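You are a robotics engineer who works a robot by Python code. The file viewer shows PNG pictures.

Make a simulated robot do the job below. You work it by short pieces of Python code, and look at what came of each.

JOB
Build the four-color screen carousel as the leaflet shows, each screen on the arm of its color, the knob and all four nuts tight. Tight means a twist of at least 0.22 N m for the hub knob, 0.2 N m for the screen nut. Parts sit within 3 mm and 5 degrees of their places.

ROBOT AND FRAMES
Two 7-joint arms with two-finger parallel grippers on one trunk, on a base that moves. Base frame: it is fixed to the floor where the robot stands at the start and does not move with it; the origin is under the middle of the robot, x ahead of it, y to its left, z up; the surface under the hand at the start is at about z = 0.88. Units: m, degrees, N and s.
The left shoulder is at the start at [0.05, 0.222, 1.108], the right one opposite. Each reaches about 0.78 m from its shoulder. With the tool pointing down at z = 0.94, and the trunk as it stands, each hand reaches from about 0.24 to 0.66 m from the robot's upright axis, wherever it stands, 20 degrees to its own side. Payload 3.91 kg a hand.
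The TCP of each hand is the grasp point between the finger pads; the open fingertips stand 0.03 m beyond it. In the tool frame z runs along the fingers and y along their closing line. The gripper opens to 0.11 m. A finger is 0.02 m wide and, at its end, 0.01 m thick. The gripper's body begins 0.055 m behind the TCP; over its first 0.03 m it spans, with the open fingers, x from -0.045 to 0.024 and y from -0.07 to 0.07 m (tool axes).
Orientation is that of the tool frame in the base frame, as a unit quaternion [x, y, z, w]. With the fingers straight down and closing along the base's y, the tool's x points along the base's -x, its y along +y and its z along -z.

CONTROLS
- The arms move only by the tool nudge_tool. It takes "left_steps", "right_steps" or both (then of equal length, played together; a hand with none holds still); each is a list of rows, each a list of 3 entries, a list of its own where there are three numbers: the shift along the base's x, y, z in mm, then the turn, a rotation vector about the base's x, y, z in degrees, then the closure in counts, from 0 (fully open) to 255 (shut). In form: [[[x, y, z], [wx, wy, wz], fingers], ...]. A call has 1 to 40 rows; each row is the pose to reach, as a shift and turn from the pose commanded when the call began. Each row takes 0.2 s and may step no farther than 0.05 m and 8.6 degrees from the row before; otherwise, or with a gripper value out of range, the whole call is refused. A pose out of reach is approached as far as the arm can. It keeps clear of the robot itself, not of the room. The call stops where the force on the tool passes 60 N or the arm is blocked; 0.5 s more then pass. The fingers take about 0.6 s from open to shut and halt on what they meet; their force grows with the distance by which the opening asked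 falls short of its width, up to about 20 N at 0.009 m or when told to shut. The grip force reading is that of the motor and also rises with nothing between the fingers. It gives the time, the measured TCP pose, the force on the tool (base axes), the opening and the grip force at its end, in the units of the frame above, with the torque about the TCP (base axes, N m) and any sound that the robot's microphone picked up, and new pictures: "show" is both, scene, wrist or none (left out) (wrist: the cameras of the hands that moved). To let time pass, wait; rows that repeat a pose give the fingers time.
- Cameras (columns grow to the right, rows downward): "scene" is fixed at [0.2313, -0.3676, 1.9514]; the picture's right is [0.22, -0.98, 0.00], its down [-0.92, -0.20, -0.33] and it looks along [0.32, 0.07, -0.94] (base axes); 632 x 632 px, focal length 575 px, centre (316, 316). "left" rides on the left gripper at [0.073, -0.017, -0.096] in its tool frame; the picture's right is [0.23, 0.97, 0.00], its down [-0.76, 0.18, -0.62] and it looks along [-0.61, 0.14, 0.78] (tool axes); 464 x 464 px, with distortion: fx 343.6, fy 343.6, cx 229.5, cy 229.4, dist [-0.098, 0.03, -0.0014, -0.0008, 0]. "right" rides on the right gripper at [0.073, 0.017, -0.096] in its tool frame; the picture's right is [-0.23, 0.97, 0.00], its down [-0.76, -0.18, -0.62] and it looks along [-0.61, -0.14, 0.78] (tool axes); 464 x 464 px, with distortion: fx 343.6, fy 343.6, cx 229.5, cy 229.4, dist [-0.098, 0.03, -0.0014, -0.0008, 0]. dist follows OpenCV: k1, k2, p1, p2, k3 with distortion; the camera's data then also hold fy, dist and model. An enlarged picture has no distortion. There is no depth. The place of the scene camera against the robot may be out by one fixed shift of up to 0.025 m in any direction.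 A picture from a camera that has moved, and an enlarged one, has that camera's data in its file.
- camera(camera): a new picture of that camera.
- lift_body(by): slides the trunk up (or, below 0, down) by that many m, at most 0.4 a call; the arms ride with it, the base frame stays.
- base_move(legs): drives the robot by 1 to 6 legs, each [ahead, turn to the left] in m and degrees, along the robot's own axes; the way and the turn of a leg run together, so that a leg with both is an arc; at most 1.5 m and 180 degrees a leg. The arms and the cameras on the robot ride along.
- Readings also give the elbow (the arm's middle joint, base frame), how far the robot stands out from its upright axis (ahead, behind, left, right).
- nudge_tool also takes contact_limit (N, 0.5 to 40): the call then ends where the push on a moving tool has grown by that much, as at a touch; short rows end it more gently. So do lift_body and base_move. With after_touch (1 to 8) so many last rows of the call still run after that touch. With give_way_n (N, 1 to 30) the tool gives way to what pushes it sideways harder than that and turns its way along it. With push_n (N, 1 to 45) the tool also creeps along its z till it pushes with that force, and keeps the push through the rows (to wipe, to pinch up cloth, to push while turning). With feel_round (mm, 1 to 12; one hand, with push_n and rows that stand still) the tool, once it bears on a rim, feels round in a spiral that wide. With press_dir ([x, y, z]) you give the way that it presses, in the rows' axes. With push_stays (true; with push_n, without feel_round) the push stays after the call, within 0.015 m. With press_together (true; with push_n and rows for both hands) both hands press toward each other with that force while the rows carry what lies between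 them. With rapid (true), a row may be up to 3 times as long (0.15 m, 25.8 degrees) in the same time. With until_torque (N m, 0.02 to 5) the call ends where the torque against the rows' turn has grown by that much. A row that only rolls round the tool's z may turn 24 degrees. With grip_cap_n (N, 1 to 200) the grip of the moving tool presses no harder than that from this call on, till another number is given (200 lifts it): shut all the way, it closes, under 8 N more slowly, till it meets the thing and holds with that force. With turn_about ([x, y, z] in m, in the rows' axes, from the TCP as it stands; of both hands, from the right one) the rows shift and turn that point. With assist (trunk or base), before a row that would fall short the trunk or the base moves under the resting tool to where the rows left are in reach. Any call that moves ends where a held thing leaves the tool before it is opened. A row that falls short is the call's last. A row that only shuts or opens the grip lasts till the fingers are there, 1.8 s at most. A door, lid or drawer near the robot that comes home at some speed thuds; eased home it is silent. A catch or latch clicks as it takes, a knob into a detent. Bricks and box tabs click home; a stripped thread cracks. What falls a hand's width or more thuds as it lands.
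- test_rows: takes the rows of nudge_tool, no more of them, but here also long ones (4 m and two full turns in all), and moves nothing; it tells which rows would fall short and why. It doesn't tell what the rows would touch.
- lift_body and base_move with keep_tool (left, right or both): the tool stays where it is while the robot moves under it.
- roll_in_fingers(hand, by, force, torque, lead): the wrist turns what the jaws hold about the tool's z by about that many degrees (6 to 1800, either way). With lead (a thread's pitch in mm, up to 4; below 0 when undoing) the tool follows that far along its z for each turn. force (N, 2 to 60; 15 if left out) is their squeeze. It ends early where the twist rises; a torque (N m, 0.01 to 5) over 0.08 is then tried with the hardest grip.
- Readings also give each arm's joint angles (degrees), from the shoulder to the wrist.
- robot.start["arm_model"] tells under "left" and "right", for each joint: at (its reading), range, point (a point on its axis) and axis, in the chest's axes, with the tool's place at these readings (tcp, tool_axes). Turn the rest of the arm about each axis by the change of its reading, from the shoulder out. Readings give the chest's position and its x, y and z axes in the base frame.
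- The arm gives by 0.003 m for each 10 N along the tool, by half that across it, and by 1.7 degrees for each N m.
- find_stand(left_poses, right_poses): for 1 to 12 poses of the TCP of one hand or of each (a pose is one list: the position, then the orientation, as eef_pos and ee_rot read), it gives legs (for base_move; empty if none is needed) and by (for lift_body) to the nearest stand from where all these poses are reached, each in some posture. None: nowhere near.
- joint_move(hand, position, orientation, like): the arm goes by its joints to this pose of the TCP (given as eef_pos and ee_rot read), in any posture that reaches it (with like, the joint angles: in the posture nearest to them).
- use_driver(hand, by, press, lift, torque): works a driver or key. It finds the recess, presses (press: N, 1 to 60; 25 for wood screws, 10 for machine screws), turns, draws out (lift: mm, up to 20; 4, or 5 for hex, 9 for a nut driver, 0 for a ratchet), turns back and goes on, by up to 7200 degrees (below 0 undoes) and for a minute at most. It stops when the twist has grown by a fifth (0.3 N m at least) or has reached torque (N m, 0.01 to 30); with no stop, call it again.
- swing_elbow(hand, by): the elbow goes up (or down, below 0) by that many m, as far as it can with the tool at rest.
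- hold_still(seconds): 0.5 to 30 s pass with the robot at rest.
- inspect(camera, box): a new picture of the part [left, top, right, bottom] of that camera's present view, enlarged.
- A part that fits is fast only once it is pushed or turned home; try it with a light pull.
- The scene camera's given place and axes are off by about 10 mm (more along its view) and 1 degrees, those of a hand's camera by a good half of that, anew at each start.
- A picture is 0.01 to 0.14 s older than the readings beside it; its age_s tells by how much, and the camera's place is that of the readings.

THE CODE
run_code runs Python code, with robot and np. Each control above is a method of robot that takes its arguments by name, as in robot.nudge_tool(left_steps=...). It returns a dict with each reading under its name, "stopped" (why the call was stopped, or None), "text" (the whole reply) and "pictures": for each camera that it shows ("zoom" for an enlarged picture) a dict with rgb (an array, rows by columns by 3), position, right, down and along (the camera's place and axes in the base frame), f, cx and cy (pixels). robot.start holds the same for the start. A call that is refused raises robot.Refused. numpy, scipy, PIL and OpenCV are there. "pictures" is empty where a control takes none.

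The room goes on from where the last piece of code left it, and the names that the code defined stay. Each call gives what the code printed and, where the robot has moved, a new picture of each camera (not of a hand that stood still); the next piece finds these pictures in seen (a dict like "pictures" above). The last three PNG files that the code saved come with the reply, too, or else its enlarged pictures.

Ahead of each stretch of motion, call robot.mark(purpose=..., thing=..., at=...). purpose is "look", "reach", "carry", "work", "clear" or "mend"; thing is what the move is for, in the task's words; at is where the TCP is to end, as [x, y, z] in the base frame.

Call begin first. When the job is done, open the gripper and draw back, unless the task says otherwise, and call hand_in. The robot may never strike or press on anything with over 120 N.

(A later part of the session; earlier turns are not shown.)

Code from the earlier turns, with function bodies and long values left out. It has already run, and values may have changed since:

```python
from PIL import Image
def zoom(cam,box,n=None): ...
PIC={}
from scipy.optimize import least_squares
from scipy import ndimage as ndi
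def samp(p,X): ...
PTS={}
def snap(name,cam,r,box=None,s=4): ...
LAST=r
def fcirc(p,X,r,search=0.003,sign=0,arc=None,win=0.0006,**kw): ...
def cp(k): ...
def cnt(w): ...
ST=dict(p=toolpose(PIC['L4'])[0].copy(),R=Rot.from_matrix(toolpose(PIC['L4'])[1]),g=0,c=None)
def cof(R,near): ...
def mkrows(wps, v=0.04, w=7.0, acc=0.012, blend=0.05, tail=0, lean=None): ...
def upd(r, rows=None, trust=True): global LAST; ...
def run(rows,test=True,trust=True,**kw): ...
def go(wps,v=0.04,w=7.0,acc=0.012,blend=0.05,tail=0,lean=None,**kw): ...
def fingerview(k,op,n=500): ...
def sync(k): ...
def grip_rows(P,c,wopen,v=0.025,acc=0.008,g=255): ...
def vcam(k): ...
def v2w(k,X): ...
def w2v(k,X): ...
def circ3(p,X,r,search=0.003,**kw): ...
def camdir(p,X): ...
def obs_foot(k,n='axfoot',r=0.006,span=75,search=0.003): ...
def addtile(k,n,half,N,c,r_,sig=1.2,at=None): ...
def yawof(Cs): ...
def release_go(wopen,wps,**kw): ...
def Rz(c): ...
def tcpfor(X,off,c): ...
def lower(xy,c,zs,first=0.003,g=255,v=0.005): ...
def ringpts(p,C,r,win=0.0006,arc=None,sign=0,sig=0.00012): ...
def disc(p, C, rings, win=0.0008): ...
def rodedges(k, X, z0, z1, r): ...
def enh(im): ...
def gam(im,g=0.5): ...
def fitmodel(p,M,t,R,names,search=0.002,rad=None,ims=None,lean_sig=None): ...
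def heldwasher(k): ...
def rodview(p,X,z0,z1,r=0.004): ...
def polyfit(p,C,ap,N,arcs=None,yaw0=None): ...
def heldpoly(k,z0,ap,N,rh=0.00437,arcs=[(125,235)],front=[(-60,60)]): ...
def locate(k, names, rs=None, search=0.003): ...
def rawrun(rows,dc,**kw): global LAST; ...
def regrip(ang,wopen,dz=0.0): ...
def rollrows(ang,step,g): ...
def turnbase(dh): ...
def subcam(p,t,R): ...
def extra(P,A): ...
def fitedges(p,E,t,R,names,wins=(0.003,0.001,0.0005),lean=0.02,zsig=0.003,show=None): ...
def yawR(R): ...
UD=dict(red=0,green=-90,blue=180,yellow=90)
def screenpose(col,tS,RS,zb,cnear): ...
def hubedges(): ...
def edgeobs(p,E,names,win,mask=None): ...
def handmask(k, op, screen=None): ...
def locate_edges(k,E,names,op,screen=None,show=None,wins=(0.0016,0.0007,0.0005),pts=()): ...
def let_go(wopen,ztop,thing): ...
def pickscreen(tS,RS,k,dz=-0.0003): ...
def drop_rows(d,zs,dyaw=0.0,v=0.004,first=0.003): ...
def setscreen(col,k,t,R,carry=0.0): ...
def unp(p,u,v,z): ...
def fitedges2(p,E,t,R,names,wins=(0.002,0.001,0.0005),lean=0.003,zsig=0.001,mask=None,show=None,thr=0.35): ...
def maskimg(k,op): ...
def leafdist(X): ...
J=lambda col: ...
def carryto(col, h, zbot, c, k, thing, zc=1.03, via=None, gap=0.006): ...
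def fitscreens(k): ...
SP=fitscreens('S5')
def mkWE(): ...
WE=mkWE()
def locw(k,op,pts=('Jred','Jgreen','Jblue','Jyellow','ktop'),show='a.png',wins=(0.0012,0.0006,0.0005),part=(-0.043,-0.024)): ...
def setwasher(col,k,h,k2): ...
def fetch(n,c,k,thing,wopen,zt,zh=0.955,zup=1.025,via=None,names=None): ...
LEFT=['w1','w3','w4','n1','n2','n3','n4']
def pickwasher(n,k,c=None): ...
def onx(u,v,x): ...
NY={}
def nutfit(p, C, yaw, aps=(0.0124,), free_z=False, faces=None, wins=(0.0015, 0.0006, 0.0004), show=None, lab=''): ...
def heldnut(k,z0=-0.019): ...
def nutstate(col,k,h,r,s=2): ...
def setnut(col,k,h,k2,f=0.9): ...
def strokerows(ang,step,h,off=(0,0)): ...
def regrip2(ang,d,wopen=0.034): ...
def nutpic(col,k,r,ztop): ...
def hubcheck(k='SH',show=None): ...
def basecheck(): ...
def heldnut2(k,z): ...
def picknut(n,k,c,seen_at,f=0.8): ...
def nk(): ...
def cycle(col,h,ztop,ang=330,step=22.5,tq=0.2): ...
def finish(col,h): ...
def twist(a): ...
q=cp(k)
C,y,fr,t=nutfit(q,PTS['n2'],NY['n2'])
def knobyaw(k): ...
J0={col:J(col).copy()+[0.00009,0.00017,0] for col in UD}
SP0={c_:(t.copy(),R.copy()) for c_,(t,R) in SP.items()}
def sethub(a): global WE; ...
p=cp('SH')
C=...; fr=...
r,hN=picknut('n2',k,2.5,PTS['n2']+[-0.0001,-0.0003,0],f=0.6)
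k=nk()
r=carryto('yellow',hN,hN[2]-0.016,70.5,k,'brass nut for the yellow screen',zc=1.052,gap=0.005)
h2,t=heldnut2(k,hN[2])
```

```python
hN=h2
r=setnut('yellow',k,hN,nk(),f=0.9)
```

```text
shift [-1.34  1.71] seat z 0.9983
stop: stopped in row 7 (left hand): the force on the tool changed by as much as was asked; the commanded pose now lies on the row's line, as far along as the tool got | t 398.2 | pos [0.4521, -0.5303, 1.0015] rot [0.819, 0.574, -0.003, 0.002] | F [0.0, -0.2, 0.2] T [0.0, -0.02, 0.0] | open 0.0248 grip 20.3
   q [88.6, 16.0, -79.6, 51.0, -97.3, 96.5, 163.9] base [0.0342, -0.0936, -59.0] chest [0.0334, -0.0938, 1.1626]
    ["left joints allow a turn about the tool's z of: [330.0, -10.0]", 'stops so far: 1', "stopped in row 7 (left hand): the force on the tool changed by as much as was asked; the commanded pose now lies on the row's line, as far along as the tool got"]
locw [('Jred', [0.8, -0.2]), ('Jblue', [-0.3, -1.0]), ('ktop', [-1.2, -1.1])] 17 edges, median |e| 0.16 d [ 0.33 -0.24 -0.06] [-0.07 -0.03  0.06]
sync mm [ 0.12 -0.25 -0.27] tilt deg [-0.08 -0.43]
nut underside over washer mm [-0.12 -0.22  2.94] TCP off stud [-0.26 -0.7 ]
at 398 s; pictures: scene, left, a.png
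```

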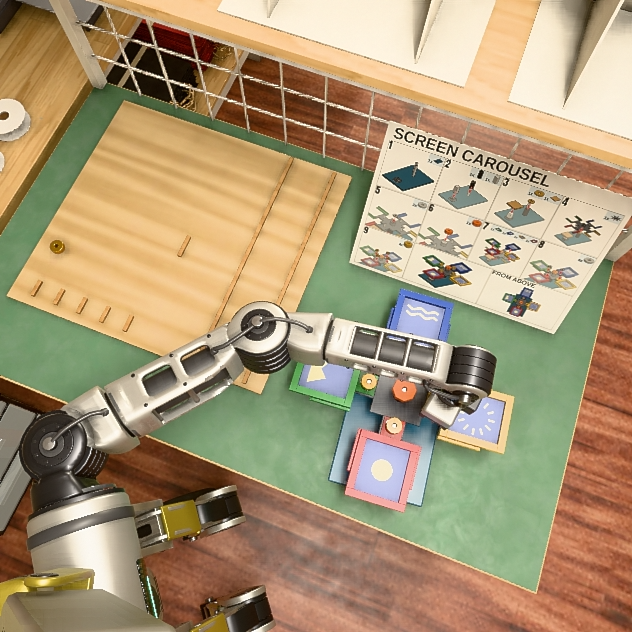

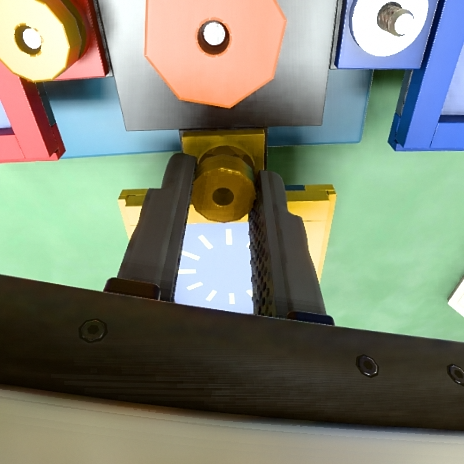

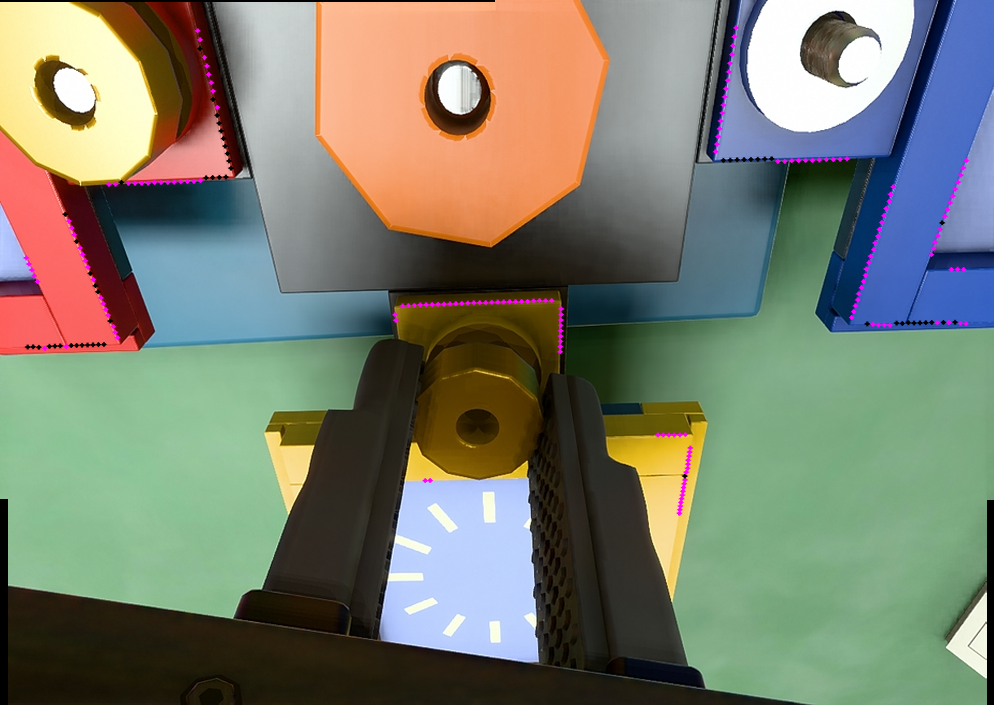

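```python
def hubangle(k='SH',show=None,verbose=False):
    snap(k,'scene',None,[280,280,530,520],s=4);p=cp(k);p0=cp('S5');out={}
    for col in ('red','green','blue','yellow'):
        t,R=SP0[col];o=[]
        for y in (0.04995,-0.04995):
            A,B=t+R@[-0.126,y,0.01],t+R@[-0.10,y,0.01];tt=np.linspace(0,1,20)[:,None];nn=R@[0,-1,0];ds=np.arange(-0.011,0.011,0.00005)
            prof=lambda p_:ndi.gaussian_filter1d(samp(p_,(A+tt*(B-A))[:,None,:]+ds[None,:,None]*nn).mean(0),2,axis=0,order=1,mode='nearest')
            a,b=prof(p0),prof(p);w=np.abs(ds)<0.002;S=range(-40,171)
            sc=[(a[w]*np.roll(b,-s,0)[w]).sum()/np.sqrt((a[w]**2).sum()*(np.roll(b,-s,0)[w]**2).sum()) for s in S]
            i=int(np.argmax(sc))
            if sc[i]>0.95: o.append(np.degrees(S[i]*0.00005/0.173))
        out[col]=o
    a=float(np.median(sum(out.values(),[])));print('hub turn %.2f'%a,{c_:np.round(v,2).tolist() for c_,v in out.items()} if verbose else '');sethub(a)
    if show: Image.fromarray(PIC[k]['rgb']).save(show)
    return a
def cycle(col,h,ang=330,step=22.5,tq=0.2,off=(0,0)):
    r=rawrun(strokerows(-ang,step,h,off),-ang,push_n=3,until_torque=tq)
    hubangle();nutstate(col,nk(),h,r)
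    if r['stopped'] or abs(r['left_ft_torque'][2])>0.12: return r,h,None
    zt=ST['p'][2]+h[2];off=(J(col)-ST['p'])[:2]*1000
    dz=float(np.clip((zt+0.0187-ST['p'][2])*1000+1.2,0.6,3.0))
    r=regrip2(ang,[off[0],off[1],dz])
    hubangle();h=nutpic(col,nk(),r,zt);print('nut top %.4f'%zt);return r,h,zt
ST['fa']=LAST['left_joint angles'][6]-ST['c']
robot.mark(purpose='work',thing='brass nut on the yellow screen',at=[float(J('yellow')[0]),float(J('yellow')[1]),0.9975])
r,hN,zt=cycle('yellow',hN,off=(0.1,0.2))
assert zt is not None and np.hypot(*hN[:2])<0.0015
r,hN,zt=cycle('yellow',hN)
```

```text
stop: None | t 402.1 | pos [0.4522, -0.5303, 1.0] rot [0.641, 0.768, -0.003, 0.004] | F [0.3, -0.8, 3.1] T [0.05, 0.03, 0.01] | open 0.0246 grip 20.2
   q [90.9, 16.4, -85.4, 51.4, -92.5, 93.9, -165.5] base [0.0342, -0.0936, -59.0] chest [0.0333, -0.0937, 1.1626]
hub turn -0.43 
locw [('Jblue', [-0.0, -1.7]), ('ktop', [-3.8, -0.0])] 21 edges, median |e| 0.43 d [0.22 0.46 0.05] [-0.05 -0.02  0.31]
sync mm [-0.03  0.49 -0.41] tilt deg [ 0.17 -0.54]
nut underside over washer mm [-0.15  0.42  1.3 ] TCP off stud [-0.03  0.01]
stop: None | t 406.4 | pos [0.4522, -0.53, 1.0004] rot [0.816, 0.577, 0.0, 0.001] | F [0.7, -0.2, 0.3] T [-0.01, 0.0, 0.0] | open 0.026 grip 19.9
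   q [89.2, 16.0, -81.3, 51.0, -96.0, 95.9, 164.6] base [0.0342, -0.0936, -59.0] chest [0.0334, -0.0938, 1.1626]
hub turn -0.41 
locw [('Jred', [1.1, 0.2]), ('Jblue', [0.0, -1.2]), ('ktop', [-1.4, -2.5])] 18 edges, median |e| 0.19 d [ 0.72 -0.32  0.09] [-0.06 -0.02  0.08]
sync mm [-0.16 -0.01 -0.11] tilt deg [ 0.11 -0.16]
TCP off stud [-0.18 -0.18] z 1.0003 | hole in hand [ -0.18   0.02 -19.05] r 4.38 0.91 | yaw -5.3 ap 13.08
nut top 0.9812
stop: None | t 410.3 | pos [0.4517, -0.5299, 0.9984] rot [0.641, 0.768, 0.0, 0.002] | F [0.9, -0.5, 2.4] T [0.04, -0.03, 0.08] | open 0.026 grip 19.8
   q [91.0, 16.1, -86.0, 50.9, -92.0, 93.9, -165.7] base [0.0342, -0.0936, -59.0] chest [0.0333, -0.0937, 1.1626]
hub turn -0.51 
locw [('Jblue', [-0.2, -0.9]), ('ktop', [-0.8, -1.7])] 21 edges, median |e| 0.20 d [ 0.34 -0.52  0.1 ] [-0.05  0.02  0.18]
sync mm [ 0.45 -0.03  0.64] tilt deg [ 0.12 -0.14]
nut underside over washer mm [ 0.13 -0.39  0.05] TCP off stud [ 0.03 -0.11]
stop: None | t 415.0 | pos [0.4518, -0.5302, 0.998] rot [0.816, 0.578, 0.0, 0.005] | F [-0.4, -0.1, -0.4] T [-0.02, -0.03, 0.02] | open 0.026 grip 19.9
   q [89.4, 16.6, -82.3, 52.2, -95.4, 95.1, 165.2] base [0.0342, -0.0936, -59.0] chest [0.0334, -0.0939, 1.1626]
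hub turn -0.53 
locw [('Jred', [0.8, -1.1]), ('Jblue', [0.1, -0.4]), ('ktop', [-1.2, -3.4])] 16 edges, median |e| 0.20 d [0.27 0.4  0.31] [-0.07 -0.02 -0.01]
sync mm [0.25 0.79 0.8 ] tilt deg [ 0.35 -0.55]
TCP off stud [-0.05  0.41] z 0.9988 | hole in hand [ -0.77  -0.02 -18.81] r 4.38 0.97 | yaw -5.7 ap 13.04
nut top 0.9800
at 415 s; pictures: scene, a.png
```

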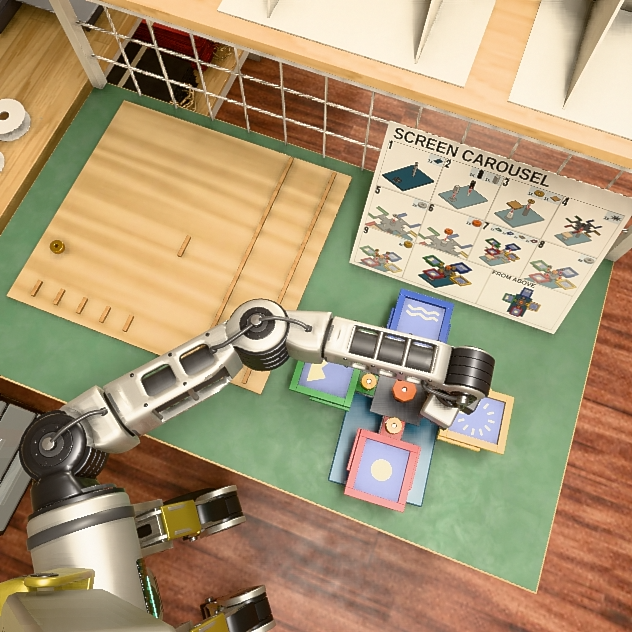

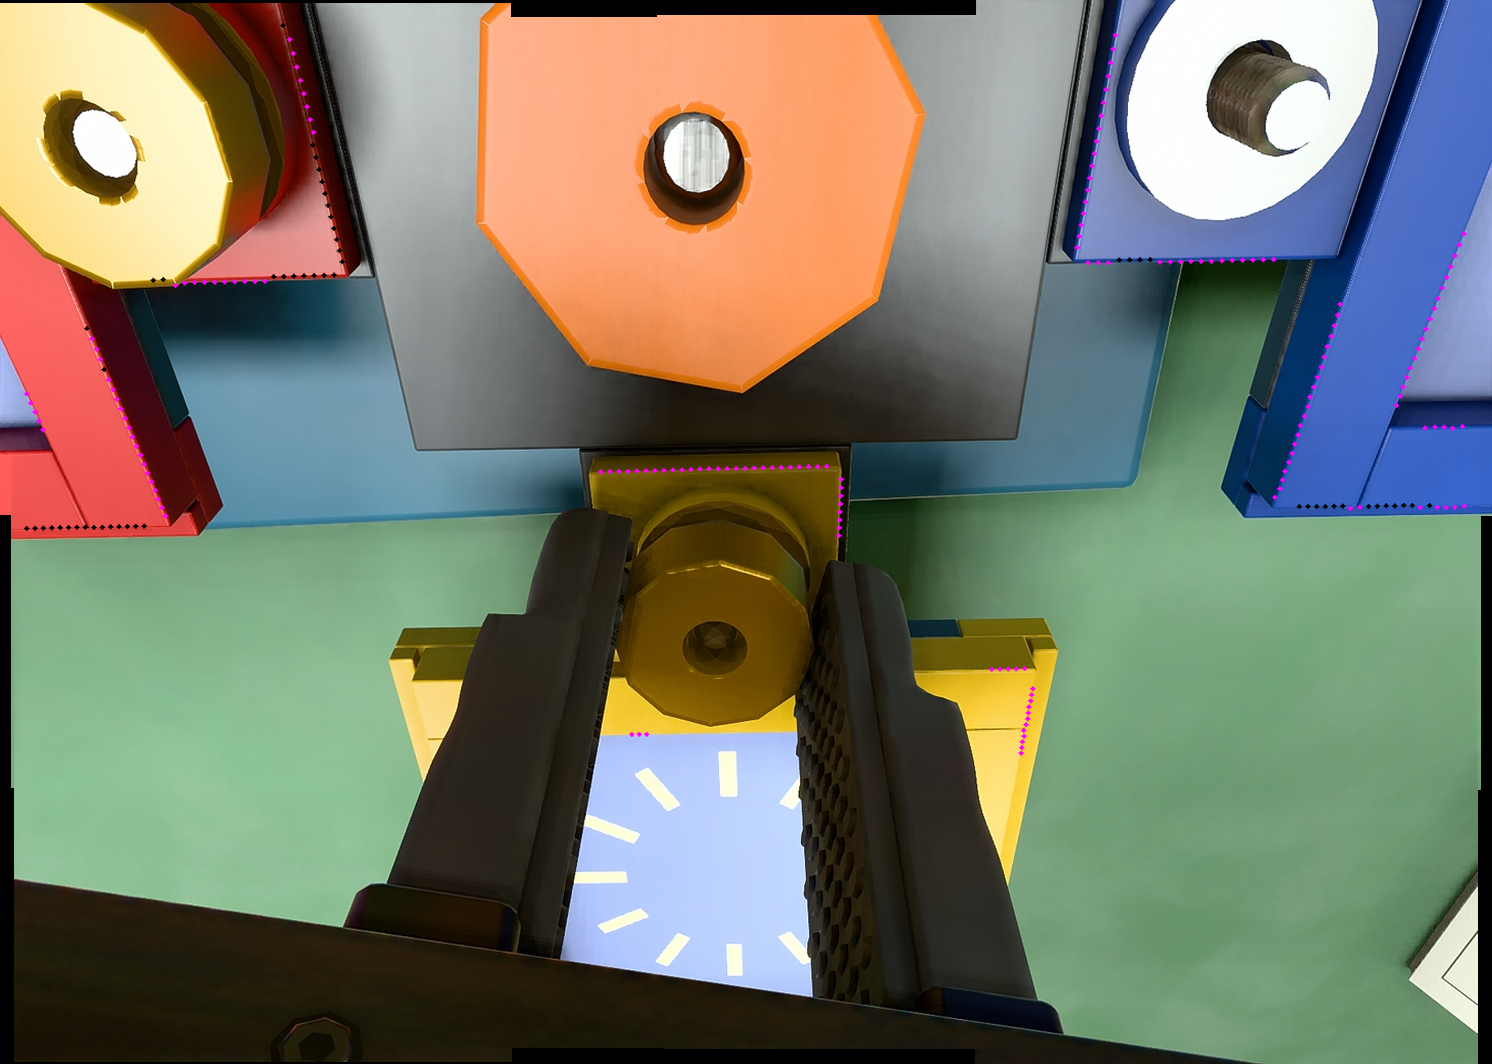

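```python
basecheck();hubangle(verbose=True)
r,hN,zt=cycle('yellow',hN,step=20)
```

```text
base mm ['front right x 0.00(1.00)', 'front left x 0.00(1.00)', 'near side y 0.00(1.00)', 'left side y 0.00(1.00)', 'back x -0.20(0.22)']
hub turn -0.53 {'red': [-0.53, -0.53], 'green': [-0.43], 'blue': [-0.4, -0.41], 'yellow': [-0.55, -0.56]}
stop: None | t 419.1 | pos [0.4527, -0.5299, 0.9979] rot [0.642, 0.767, -0.002, 0.004] | F [1.7, -0.4, 4.1] T [0.08, -0.01, 0.04] | open 0.026 grip 19.9
   q [91.0, 16.7, -86.3, 52.1, -92.0, 93.3, -165.3] base [0.0342, -0.0936, -59.0] chest [0.0333, -0.0936, 1.1627]
hub turn -0.56 
locw [('Jblue', [-0.3, -0.6]), ('ktop', [-1.4, -2.0])] 20 edges, median |e| 0.24 d [ 0.11 -0.09 -0.11] [-0.05 -0.02  0.11]
sync mm [-0.75  0.69 -0.5 ] tilt deg [ 0.26 -0.47]
nut underside over washer mm [ 0.2  -0.44 -1.34] TCP off stud [-0.11  0.6 ]
stop: None | t 423.3 | pos [0.4515, -0.53, 0.9978] rot [0.816, 0.578, -0.001, 0.003] | F [1.4, -1.0, -0.3] T [-0.05, -0.05, 0.01] | open 0.0244 grip 20.2
   q [89.6, 16.3, -83.0, 51.5, -94.8, 94.8, 164.9] base [0.0342, -0.0936, -59.0] chest [0.0335, -0.0939, 1.1626]
hub turn -0.56 
locw [('Jred', [1.1, 1.2]), ('Jblue', [0.0, -1.2]), ('ktop', [-2.5, -3.7])] 16 edges, median |e| 0.22 d [ 0.46 -0.94  0.61] [-0.08 -0.04  0.08]
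sync mm [ 0.2  -0.29 -0.55] tilt deg [ 0.19 -0.38]
TCP off stud [-0.37 -0.48] z 0.9972 | hole in hand [  0.07  -0.02 -18.65] r 4.38 0.97 | yaw -6.8 ap 13.09
nut top 0.9786
at 423 s; pictures: scene, a.png
```

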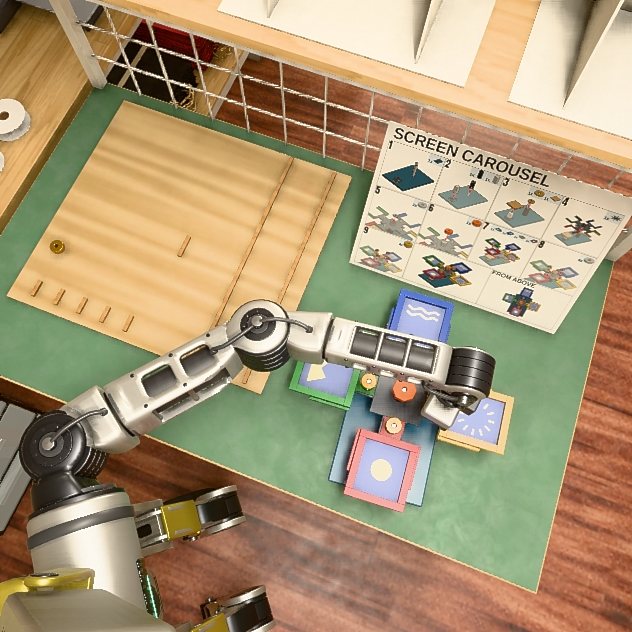

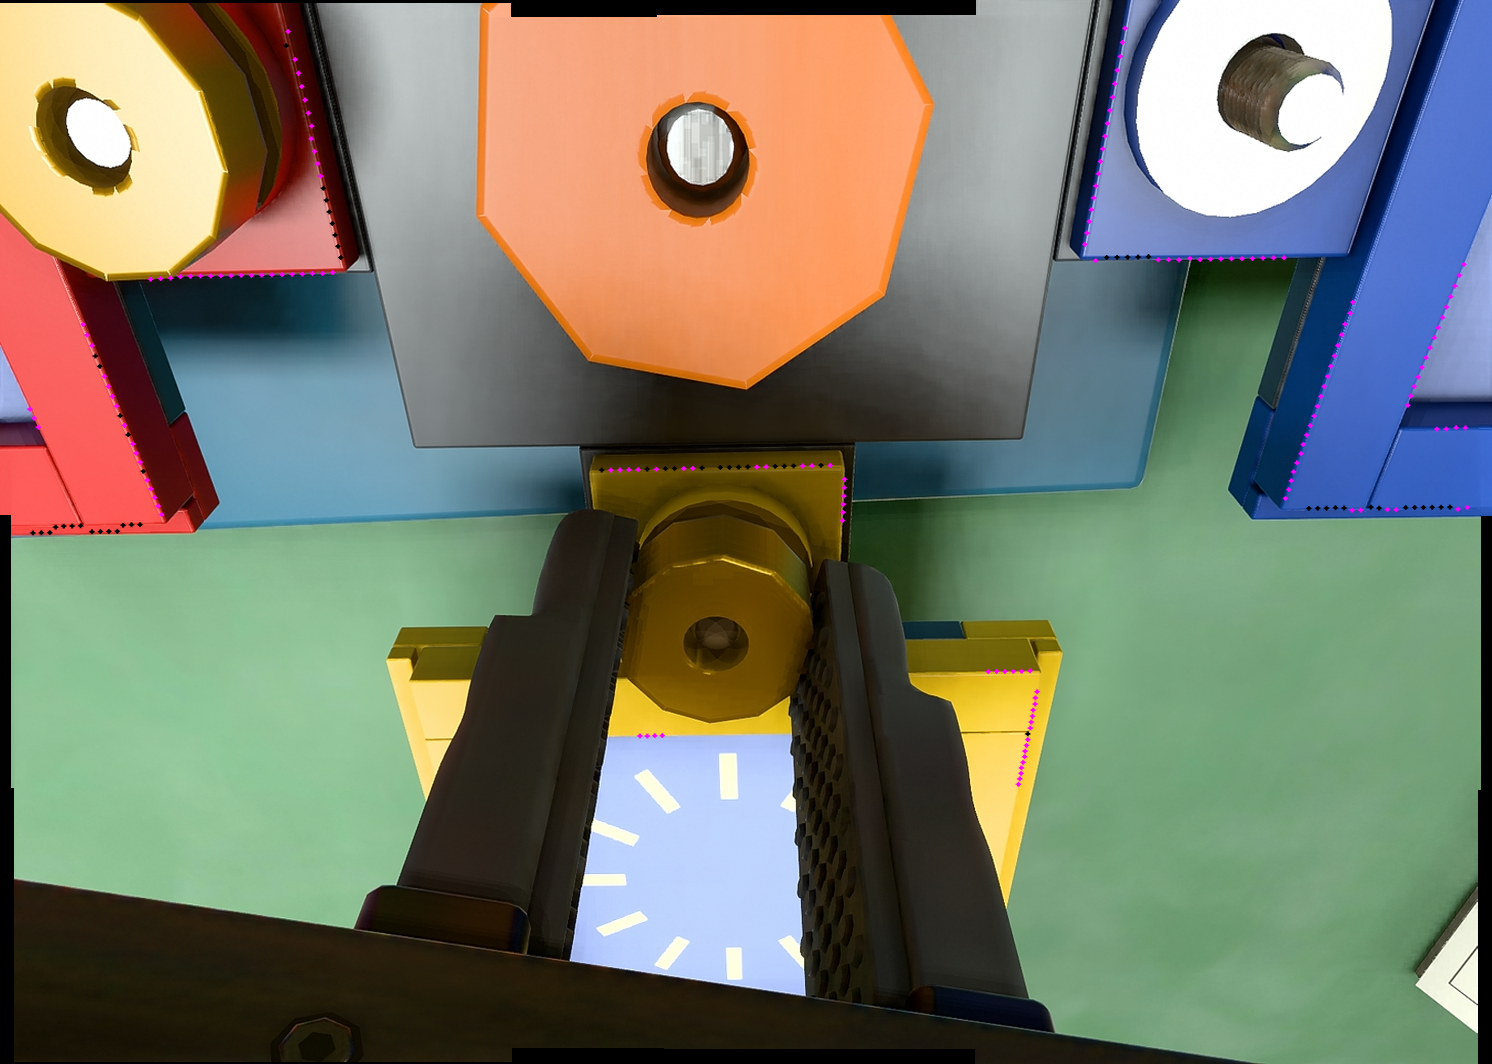

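```python
def finish(col,h):
    c0=ST['c'];r=rawrun(strokerows(-320,10,h),-320,push_n=3,until_torque=0.23);print('turned',ST['c']-c0)
    if not r['stopped'] or 'torque' not in r['stopped']: return r
    return twist(float(np.clip(4.0-6*r['left_ft_torque'][2],3,5.5)))
r=finish('yellow',hN)
```

```text
stop: stopped in row 12 (left hand): the torque grew by the amount asked; the commanded pose is now the measured one | t 426.2 | pos [0.4512, -0.5297, 0.9973] rot [0.97, -0.245, -0.004, 0.001] | F [1.8, 0.5, -0.2] T [-0.04, -0.01, -0.19] | open 0.0244 grip 20.4
   q [90.1, 16.2, -84.3, 51.0, -93.2, 94.5, 65.6] base [0.0342, -0.0936, -59.0] chest [0.0334, -0.0938, 1.1626]
    ['stopped in row 12 (left hand): the torque grew by the amount asked; the commanded pose is now the measured one']
turned -98.99123227283944
stop: None | t 427.4 | pos [0.4513, -0.5298, 0.9973] rot [0.961, -0.278, -0.003, 0.001] | F [-0.1, 0.3, -0.8] T [0.04, -0.03, 0.28] | open 0.0244 grip 20.1
   q [90.1, 16.1, -84.3, 50.8, -93.2, 94.5, 61.7] base [0.0342, -0.0936, -59.0] chest [0.0334, -0.0938, 1.1626]
turned -3.92 Tz 0.28
at 427 s; pictures: scene, left
```

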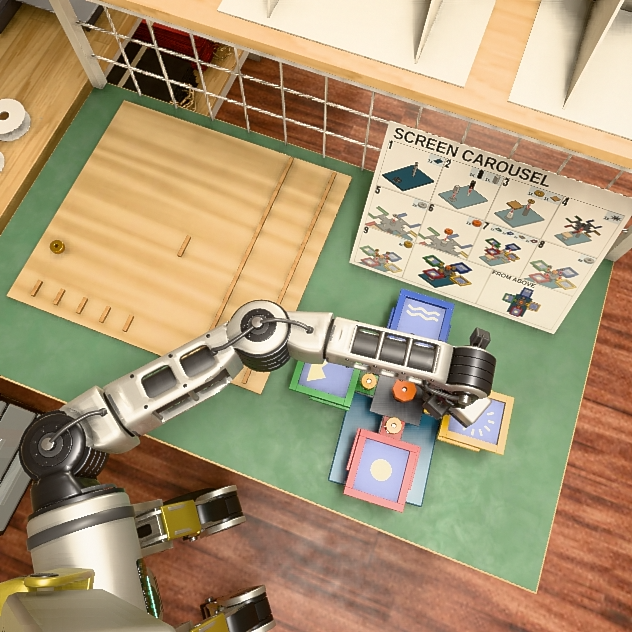

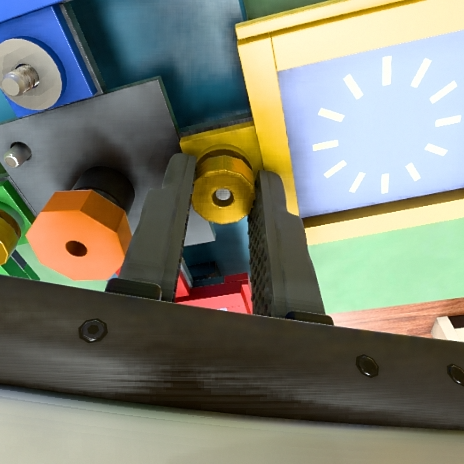

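```python
r=twist(3.0)
hubangle(verbose=True);basecheck()
z=zoom('left',[170,125,280,235]);Image.fromarray(z['rgb']).save('b.png')
```

```text
stop: None | t 428.3 | pos [0.4515, -0.53, 0.9973] rot [0.953, -0.302, -0.005, 0.0] | F [-0.9, 3.6, -0.5] T [0.04, 0.06, 0.34] | open 0.0243 grip 20.0
   q [90.2, 15.7, -84.4, 49.9, -93.1, 94.8, 58.2] base [0.0342, -0.0936, -59.0] chest [0.0334, -0.0935, 1.1626]
turned -2.90 Tz 0.34
hub turn -0.63 {'red': [], 'green': [], 'blue': [-0.61, -0.65], 'yellow': []}
base mm ['front right x 0.00(1.00)', 'front left x 0.00(0.99)', 'near side y 0.00(1.00)', 'left side y 0.00(1.00)', 'back x 0.85(0.29)']
at 428 s; pictures: scene, left, b.png
```

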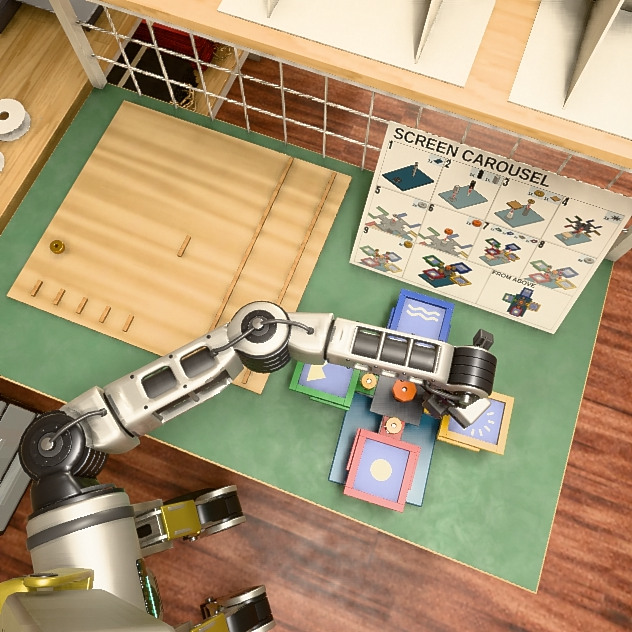

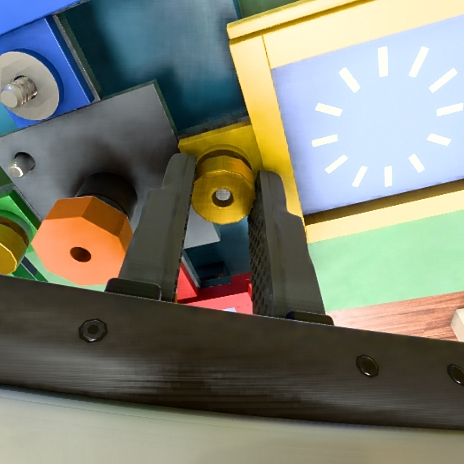

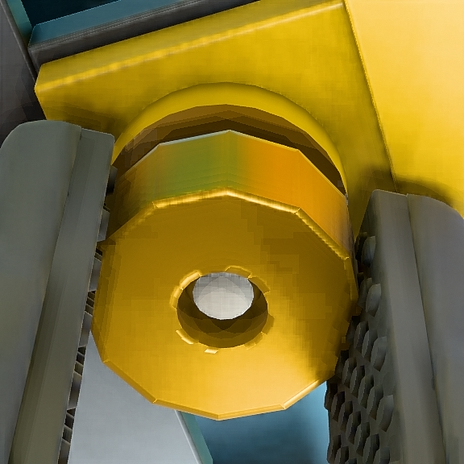

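```python
r=let_go(0.036,1.042,'brass nut')
k=nk();r=fetch('n1',37.9,k,'brass nut',0.038,0.9202,zh=0.958,zup=1.042)
q=cp(k);C,y,fr,t=nutfit(q,PTS['n1'],NY['n1']);print(np.round((C-PTS['n1'])*1000,2),y,fr);Image.fromarray(t).save('a.png')
hubangle(verbose=True,show='c.png');basecheck()
print('knob',knobyaw('S5'),knobyaw('SH'))
```

```text
reading-expected mm [ 0.7  0.  -0.8] deg [-0.07 -0.22 -0.83]
stop: None | t 429.9 | pos [0.4522, -0.53, 1.0412] rot [0.951, -0.309, 0.002, 0.0] | F [0.0, -0.9, 0.4] T [0.02, 0.0, -0.01] | open 0.0353 grip 0.0
   q [94.5, 15.0, -83.3, 48.8, -92.0, 98.7, 57.3] base [0.0342, -0.0936, -59.0] chest [0.0334, -0.0939, 1.1626]
    ["left joints allow a turn about the tool's z of: [230.0, -110.0]", 'stops so far: 1']
rows 23
   reading-expected mm [ 1.   0.3 -1.5] deg [-0.03 -0.25 -0.45]
stop: None | t 434.9 | pos [0.6269, 0.2428, 0.9565] rot [0.947, 0.321, 0.002, 0.001] | F [0.8, 0.4, -0.2] T [0.01, -0.02, -0.02] | open 0.0375 grip 0.2
   q [91.8, 136.0, -92.9, 84.2, -91.1, 87.9, 45.1] base [0.0342, -0.0936, -59.0] chest [0.0334, -0.0938, 1.1628]
    ["left joints allow a turn about the tool's z of: [210.0, -130.0]", 'stops so far: 1']
no points
sync mm [-0.55  0.73 -0.6 ] tilt deg [ 0.31 -0.05]
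over n1 [ 0.05  0.93 55.28]
[-0.04 -0.25  0.  ] 8.415395073187144 0.5918367346938775
hub turn -0.64 {'red': [], 'green': [-0.66, -0.66], 'blue': [-0.6, -0.61], 'yellow': []}
base mm ['front right x 0.00(1.00)', 'front left x 0.00(1.00)', 'near side y 0.00(1.00)', 'left side y 0.00(1.00)', 'back x 0.00(1.00)']
knob (np.float64(27.61863549148886), np.float64(0.01872557766484124), 0.4875) (np.float64(27.515492134783177), np.float64(0.018704973581556178), 0.475)
at 435 s; pictures: scene, left, b.png, a.png, c.png
```

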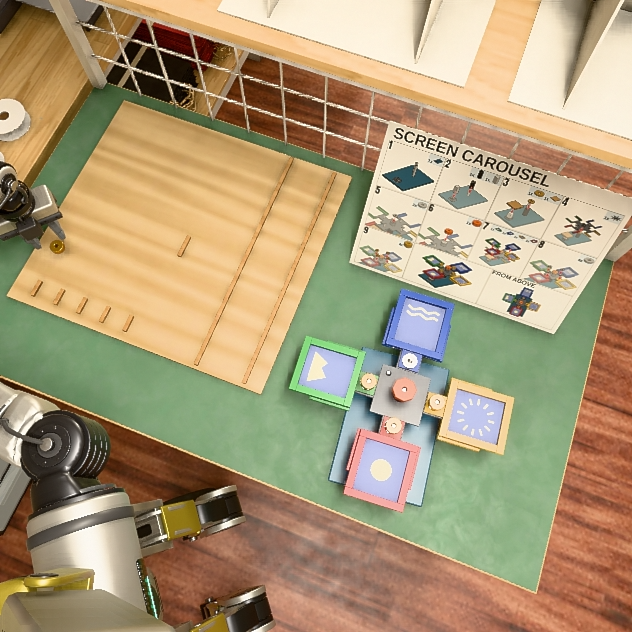

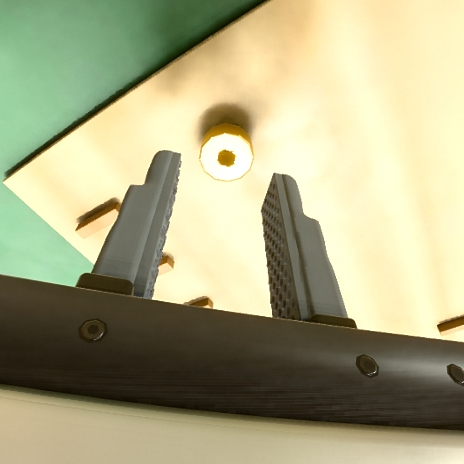

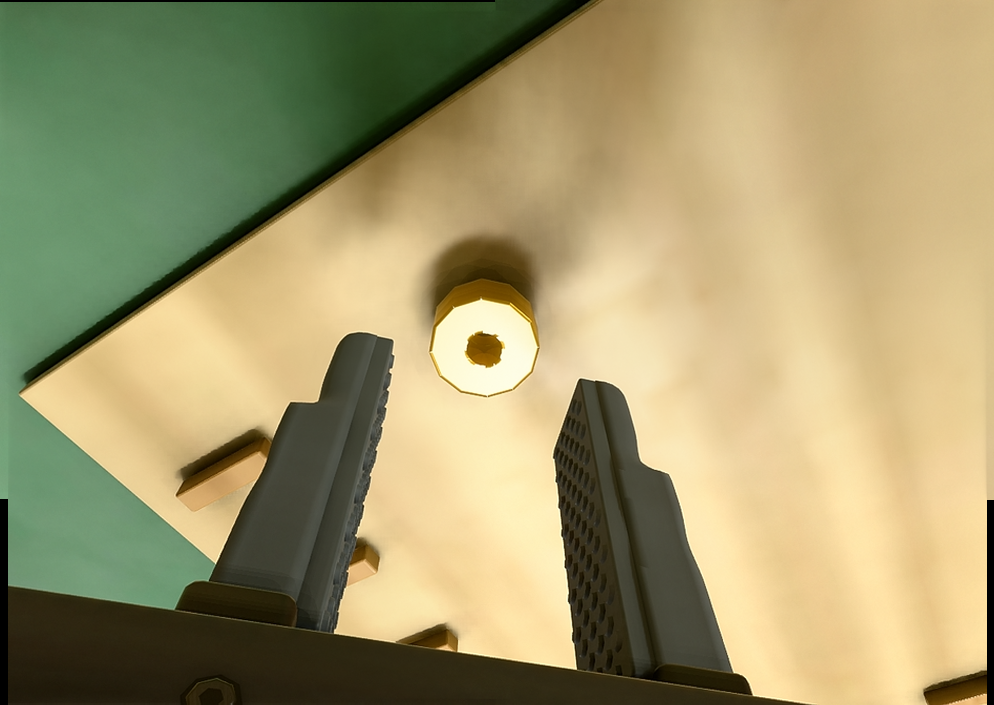

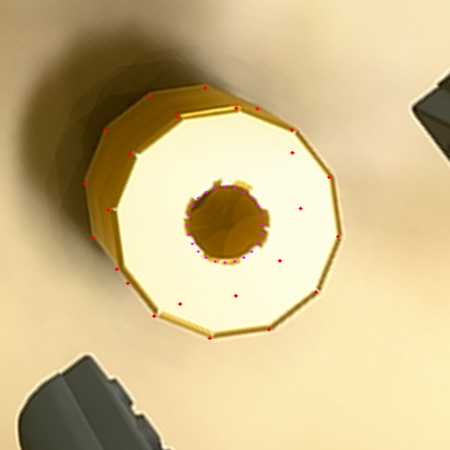

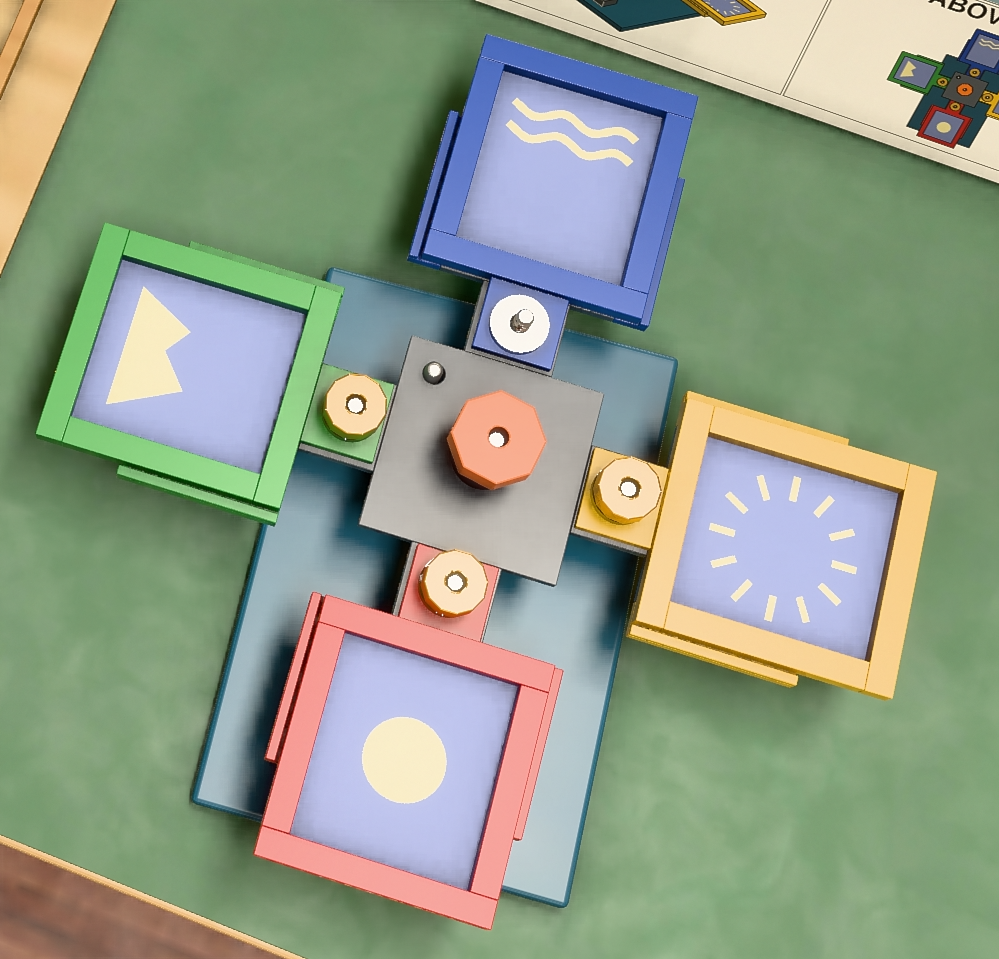

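```python
HUBA=np.r_[np.mean([J0[c_] for c_ in UD],0)[:2],0]
def sethub(a,d=(0,0)):
    global WE
    A=HUBA;D=np.r_[d,0]
    for col in UD:
        PTS['J'+col]=A+D+Rz(a)@(J0[col]-A);SP[col]=(A+D+Rz(a)@(SP0[col][0]-A),Rz(a)@SP0[col][1])
    WE=mkWE()
def hubangle(k='SH',show=None,verbose=False):
    snap(k,'scene',None,[280,280,530,520],s=4);p=cp(k);p0=cp('S5');M=[];b_=[];lab=[]
    for col in ('red','green','blue','yellow'):
        t,R=SP0[col]
        for a_,b2,n_ in [([-0.126,0.04995,0.01],[-0.10,0.04995,0.01],[0,-1,0]),([-0.126,-0.04995,0.01],[-0.10,-0.04995,0.01],[0,-1,0]),([-0.1279,-0.012,0.01],[-0.1279,0.012,0.01],[1,0,0])]:
            A,B=t+R@a_,t+R@b2;tt=np.linspace(0,1,20)[:,None];nn=R@n_;ds=np.arange(-0.012,0.012,0.00005)
            prof=lambda p_:ndi.gaussian_filter1d(samp(p_,(A+tt*(B-A))[:,None,:]+ds[None,:,None]*nn).mean(0),2,axis=0,order=1,mode='nearest')
            a,b=prof(p0),prof(p);w=np.abs(ds)<0.002;S=range(-90,181) if n_[1] else range(-30,31)
            sc=[(a[w]*np.roll(b,-s,0)[w]).sum()/np.sqrt((a[w]**2).sum()*(np.roll(b,-s,0)[w]**2).sum()) for s in S]
            i=int(np.argmax(sc));m=(A+B)/2-HUBA
            if sc[i]>0.95: M.append([nn[0],nn[1],np.radians(m[0]*nn[1]-m[1]*nn[0])]);b_.append(S[i]*0.00005);lab.append(col[0])
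    M=np.array(M);b_=np.array(b_);s=least_squares(lambda x:np.r_[M@x-b_,0.05*x[:2]],np.zeros(3),loss='soft_l1',f_scale=0.0001,x_scale=[1e-3,1e-3,1]);x=s.x
    print('hub turn %.2f shift'%x[2],np.round(x[:2]*1000,2),list(zip(lab,np.round(s.fun[:-2]*1000,2).tolist())) if verbose else len(lab));sethub(x[2],x[:2])
    if show: Image.fromarray(PIC[k]['rgb']).save(show)
    return x
hubangle(verbose=True)
C,rr,fr,_=fcirc(cp('SH'),J('blue'),0.003,0.001);print('blue stud',np.round((C-J('blue'))*1000,2),rr,fr)
k=nk();r,hN=picknut('n1',k,37.9,PTS['n1']+[0.0003,-0.0003,0],f=0.6);LEFT.remove('n1')
assert 0.0235<r['left_opening']<0.027 and np.hypot(*hN[:2])<0.002
k=nk();r=carryto('blue',hN,hN[2]-0.016,74.5,k,'brass nut for the blue screen',zc=1.045,gap=0.005)
locw(k,r['left_opening'],part=(-0.036,-0.018),pts=('ktop',));sync(k)
h2,t=heldnut2(k,hN[2]);Image.fromarray(t).save('b.png')
print('nut over stud',(v2w(k,h2-[0,0,0.016])-J('blue'))*1000)
```

```text
hub turn -0.73 shift [-0.21  0.35] [('r', -0.03), ('r', -0.08), ('r', 0.01), ('g', 0.04), ('g', 0.04), ('g', 0.03), ('b', -0.08), ('b', -0.03), ('b', 0.05), ('y', 0.06), ('y', 0.06), ('y', 0.03)]
blue stud [ 0.   -0.04  0.  ] 0.0030736857817189305 0.7666666666666667
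   reading-expected mm [0.3 0.4 1.4] deg [ 0.18  0.18 -0.09]
stop: None | t 436.8 | pos [0.6264, 0.2431, 0.9216] rot [0.946, 0.324, -0.001, -0.002] | F [1.4, 0.6, -0.3] T [-0.03, -0.01, -0.01] | open 0.0264 grip 19.7
   q [94.8, 135.5, -99.1, 83.3, -92.9, 84.2, 45.5] base [0.0342, -0.0936, -59.0] chest [0.0334, -0.0938, 1.1621]
    ["left joints allow a turn about the tool's z of: [210.0, -140.0]", 'stops so far: 1']
sync mm [-0.93  0.26  1.21] tilt deg [-0.16  0.22]
hole in hand [ -0.98  -0.18 -20.86] r 4.44 0.53 | outline [ -0.74  -0.16 -20.86] 9.5 0.57
rows 22
   reading-expected mm [ 2.6 -0.4  1. ] deg [-0.23  0.11 -0.28]
stop: None | t 441.5 | pos [0.52, -0.4753, 1.019] rot [0.797, 0.603, -0.002, 0.001] | F [0.1, -0.5, 0.0] T [-0.03, 0.02, -0.01] | open 0.0264 grip 20.0
   q [87.6, 28.6, -74.7, 59.4, -99.0, 100.9, 163.1] base [0.0342, -0.0936, -59.0] chest [0.0334, -0.0938, 1.1623]
    ["left joints allow a turn about the tool's z of: [330.0, -10.0]", 'stops so far: 1']
locw [('ktop', [0.0, -0.5])] 20 edges, median |e| 0.16 d [ 0.04 -0.02 -0.2 ] [-0.02  0.02  0.01]
sync mm [ 0.35 -0.33 -0.1 ] tilt deg [-0.06 -0.21]
hole in hand [ -1.    -0.21 -20.86] r 4.41 0.88 | outline [ -0.81  -0.25 -20.86] -2.0 0.70
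nut over stud [ 1.8472 -0.8583  5.5289]
at 442 s; pictures: scene, left, c.png, a.png, b.png
```

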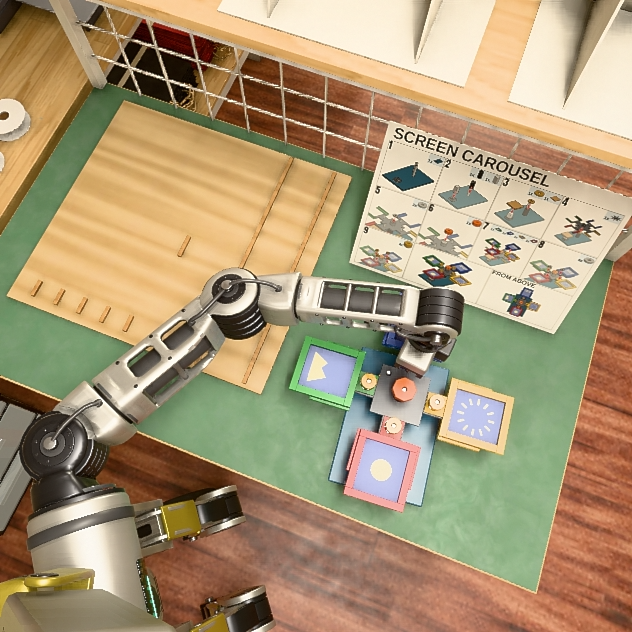

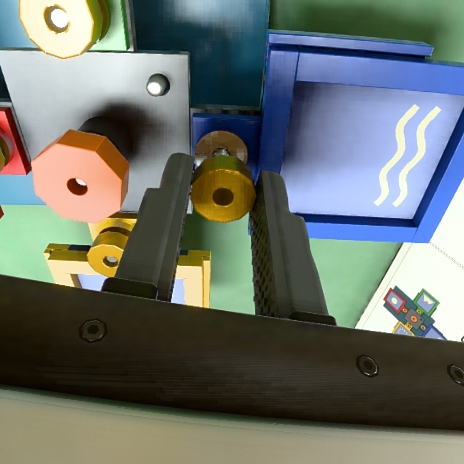

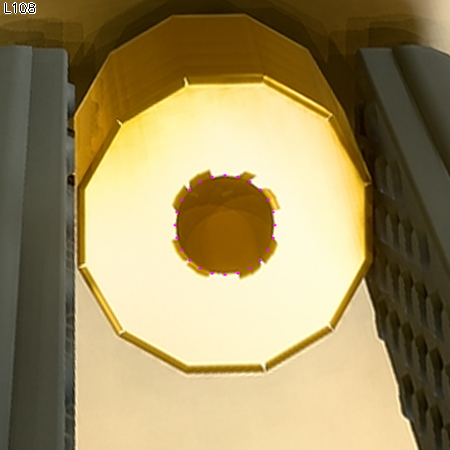

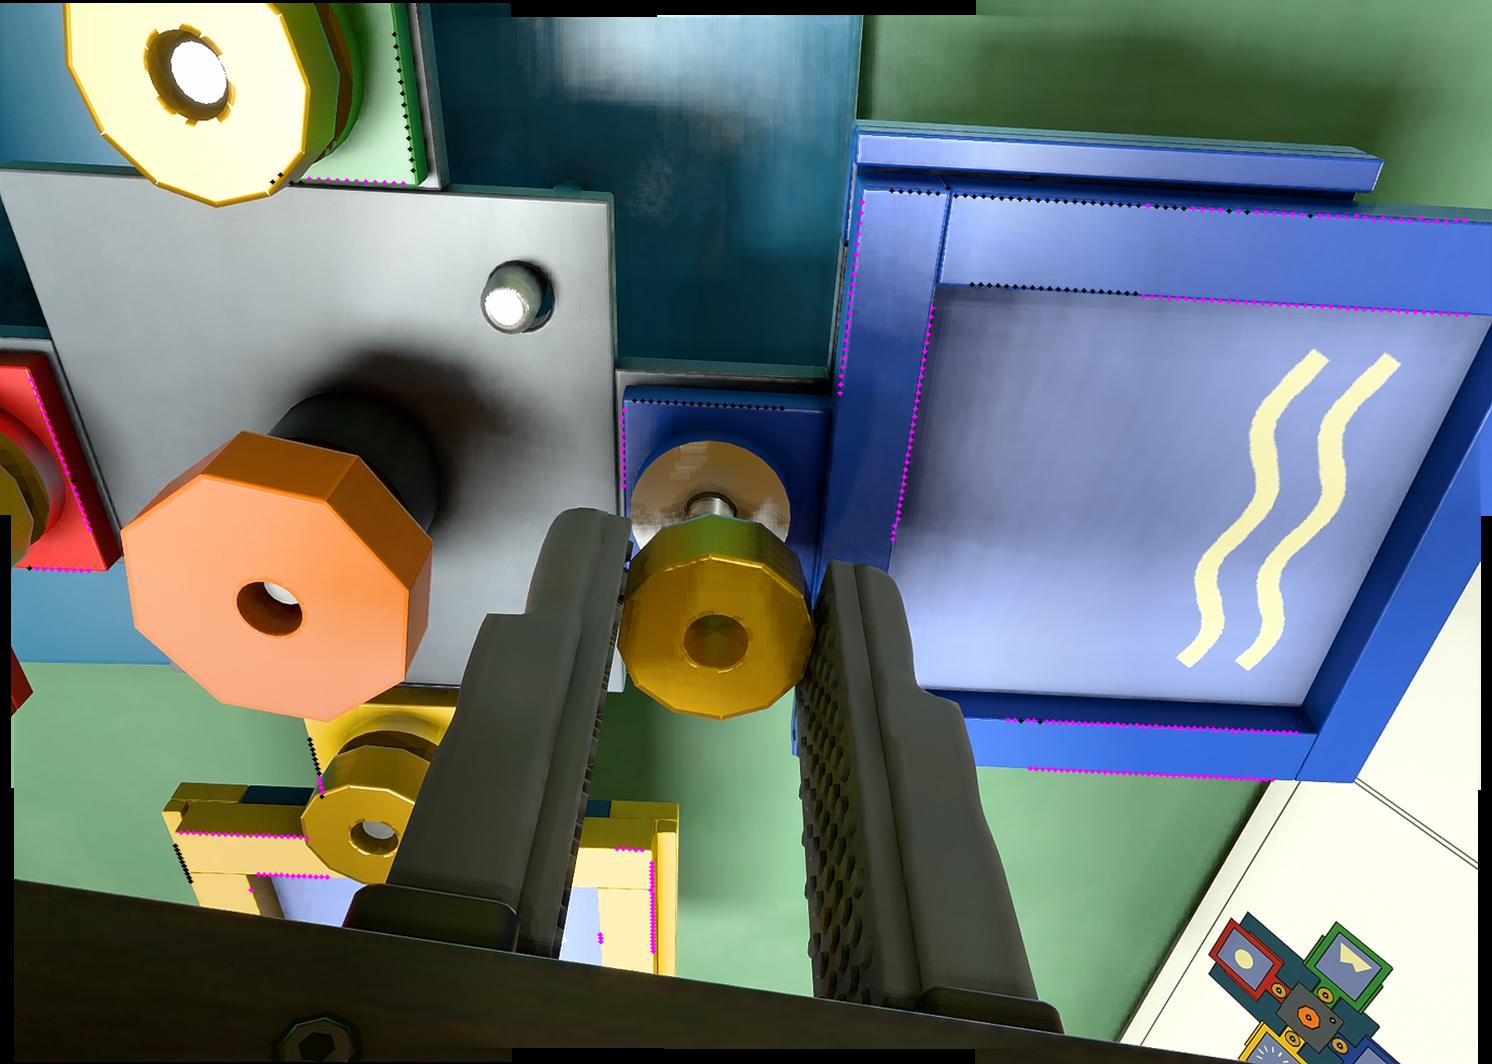

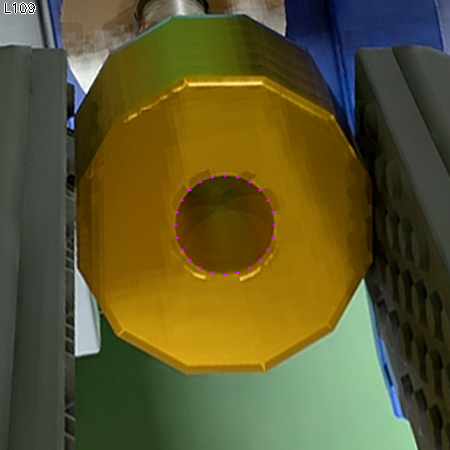

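```python
hN=np.array([-0.00055,-0.0001,-0.0201])
r=setnut('blue',k,hN,nk(),f=0.95)
```

```text
shift [-1.77  0.38] seat z 1.0
stop: stopped in row 6 (left hand): the force on the tool changed by as much as was asked; the commanded pose now lies on the row's line, as far along as the tool got | t 443.3 | pos [0.5181, -0.4751, 1.0107] rot [0.797, 0.603, -0.003, 0.0] | F [0.4, -0.2, -0.6] T [0.02, 0.0, -0.02] | open 0.0264 grip 20.3
   q [86.7, 28.8, -74.9, 60.1, -99.1, 100.2, 163.7] base [0.0342, -0.0936, -59.0] chest [0.0335, -0.0939, 1.1623]
    ["left joints allow a turn about the tool's z of: [330.0, -10.0]", 'stops so far: 1', "stopped in row 6 (left hand): the force on the tool changed by as much as was asked; the commanded pose now lies on the row's line, as far along as the tool got"]
locw [('Jgreen', [-0.2, 0.1]), ('ktop', [-0.1, -0.3])] 18 edges, median |e| 0.17 d [-0.16 -0.69 -0.47] [-0.02 -0.03  0.  ]
sync mm [-0.65 -0.19  0.01] tilt deg [-0.17 -0.21]
nut underside over washer mm [-0.09 -0.22 10.67] TCP off stud [0.08 0.47]
at 443 s; pictures: scene, left, a.png
```

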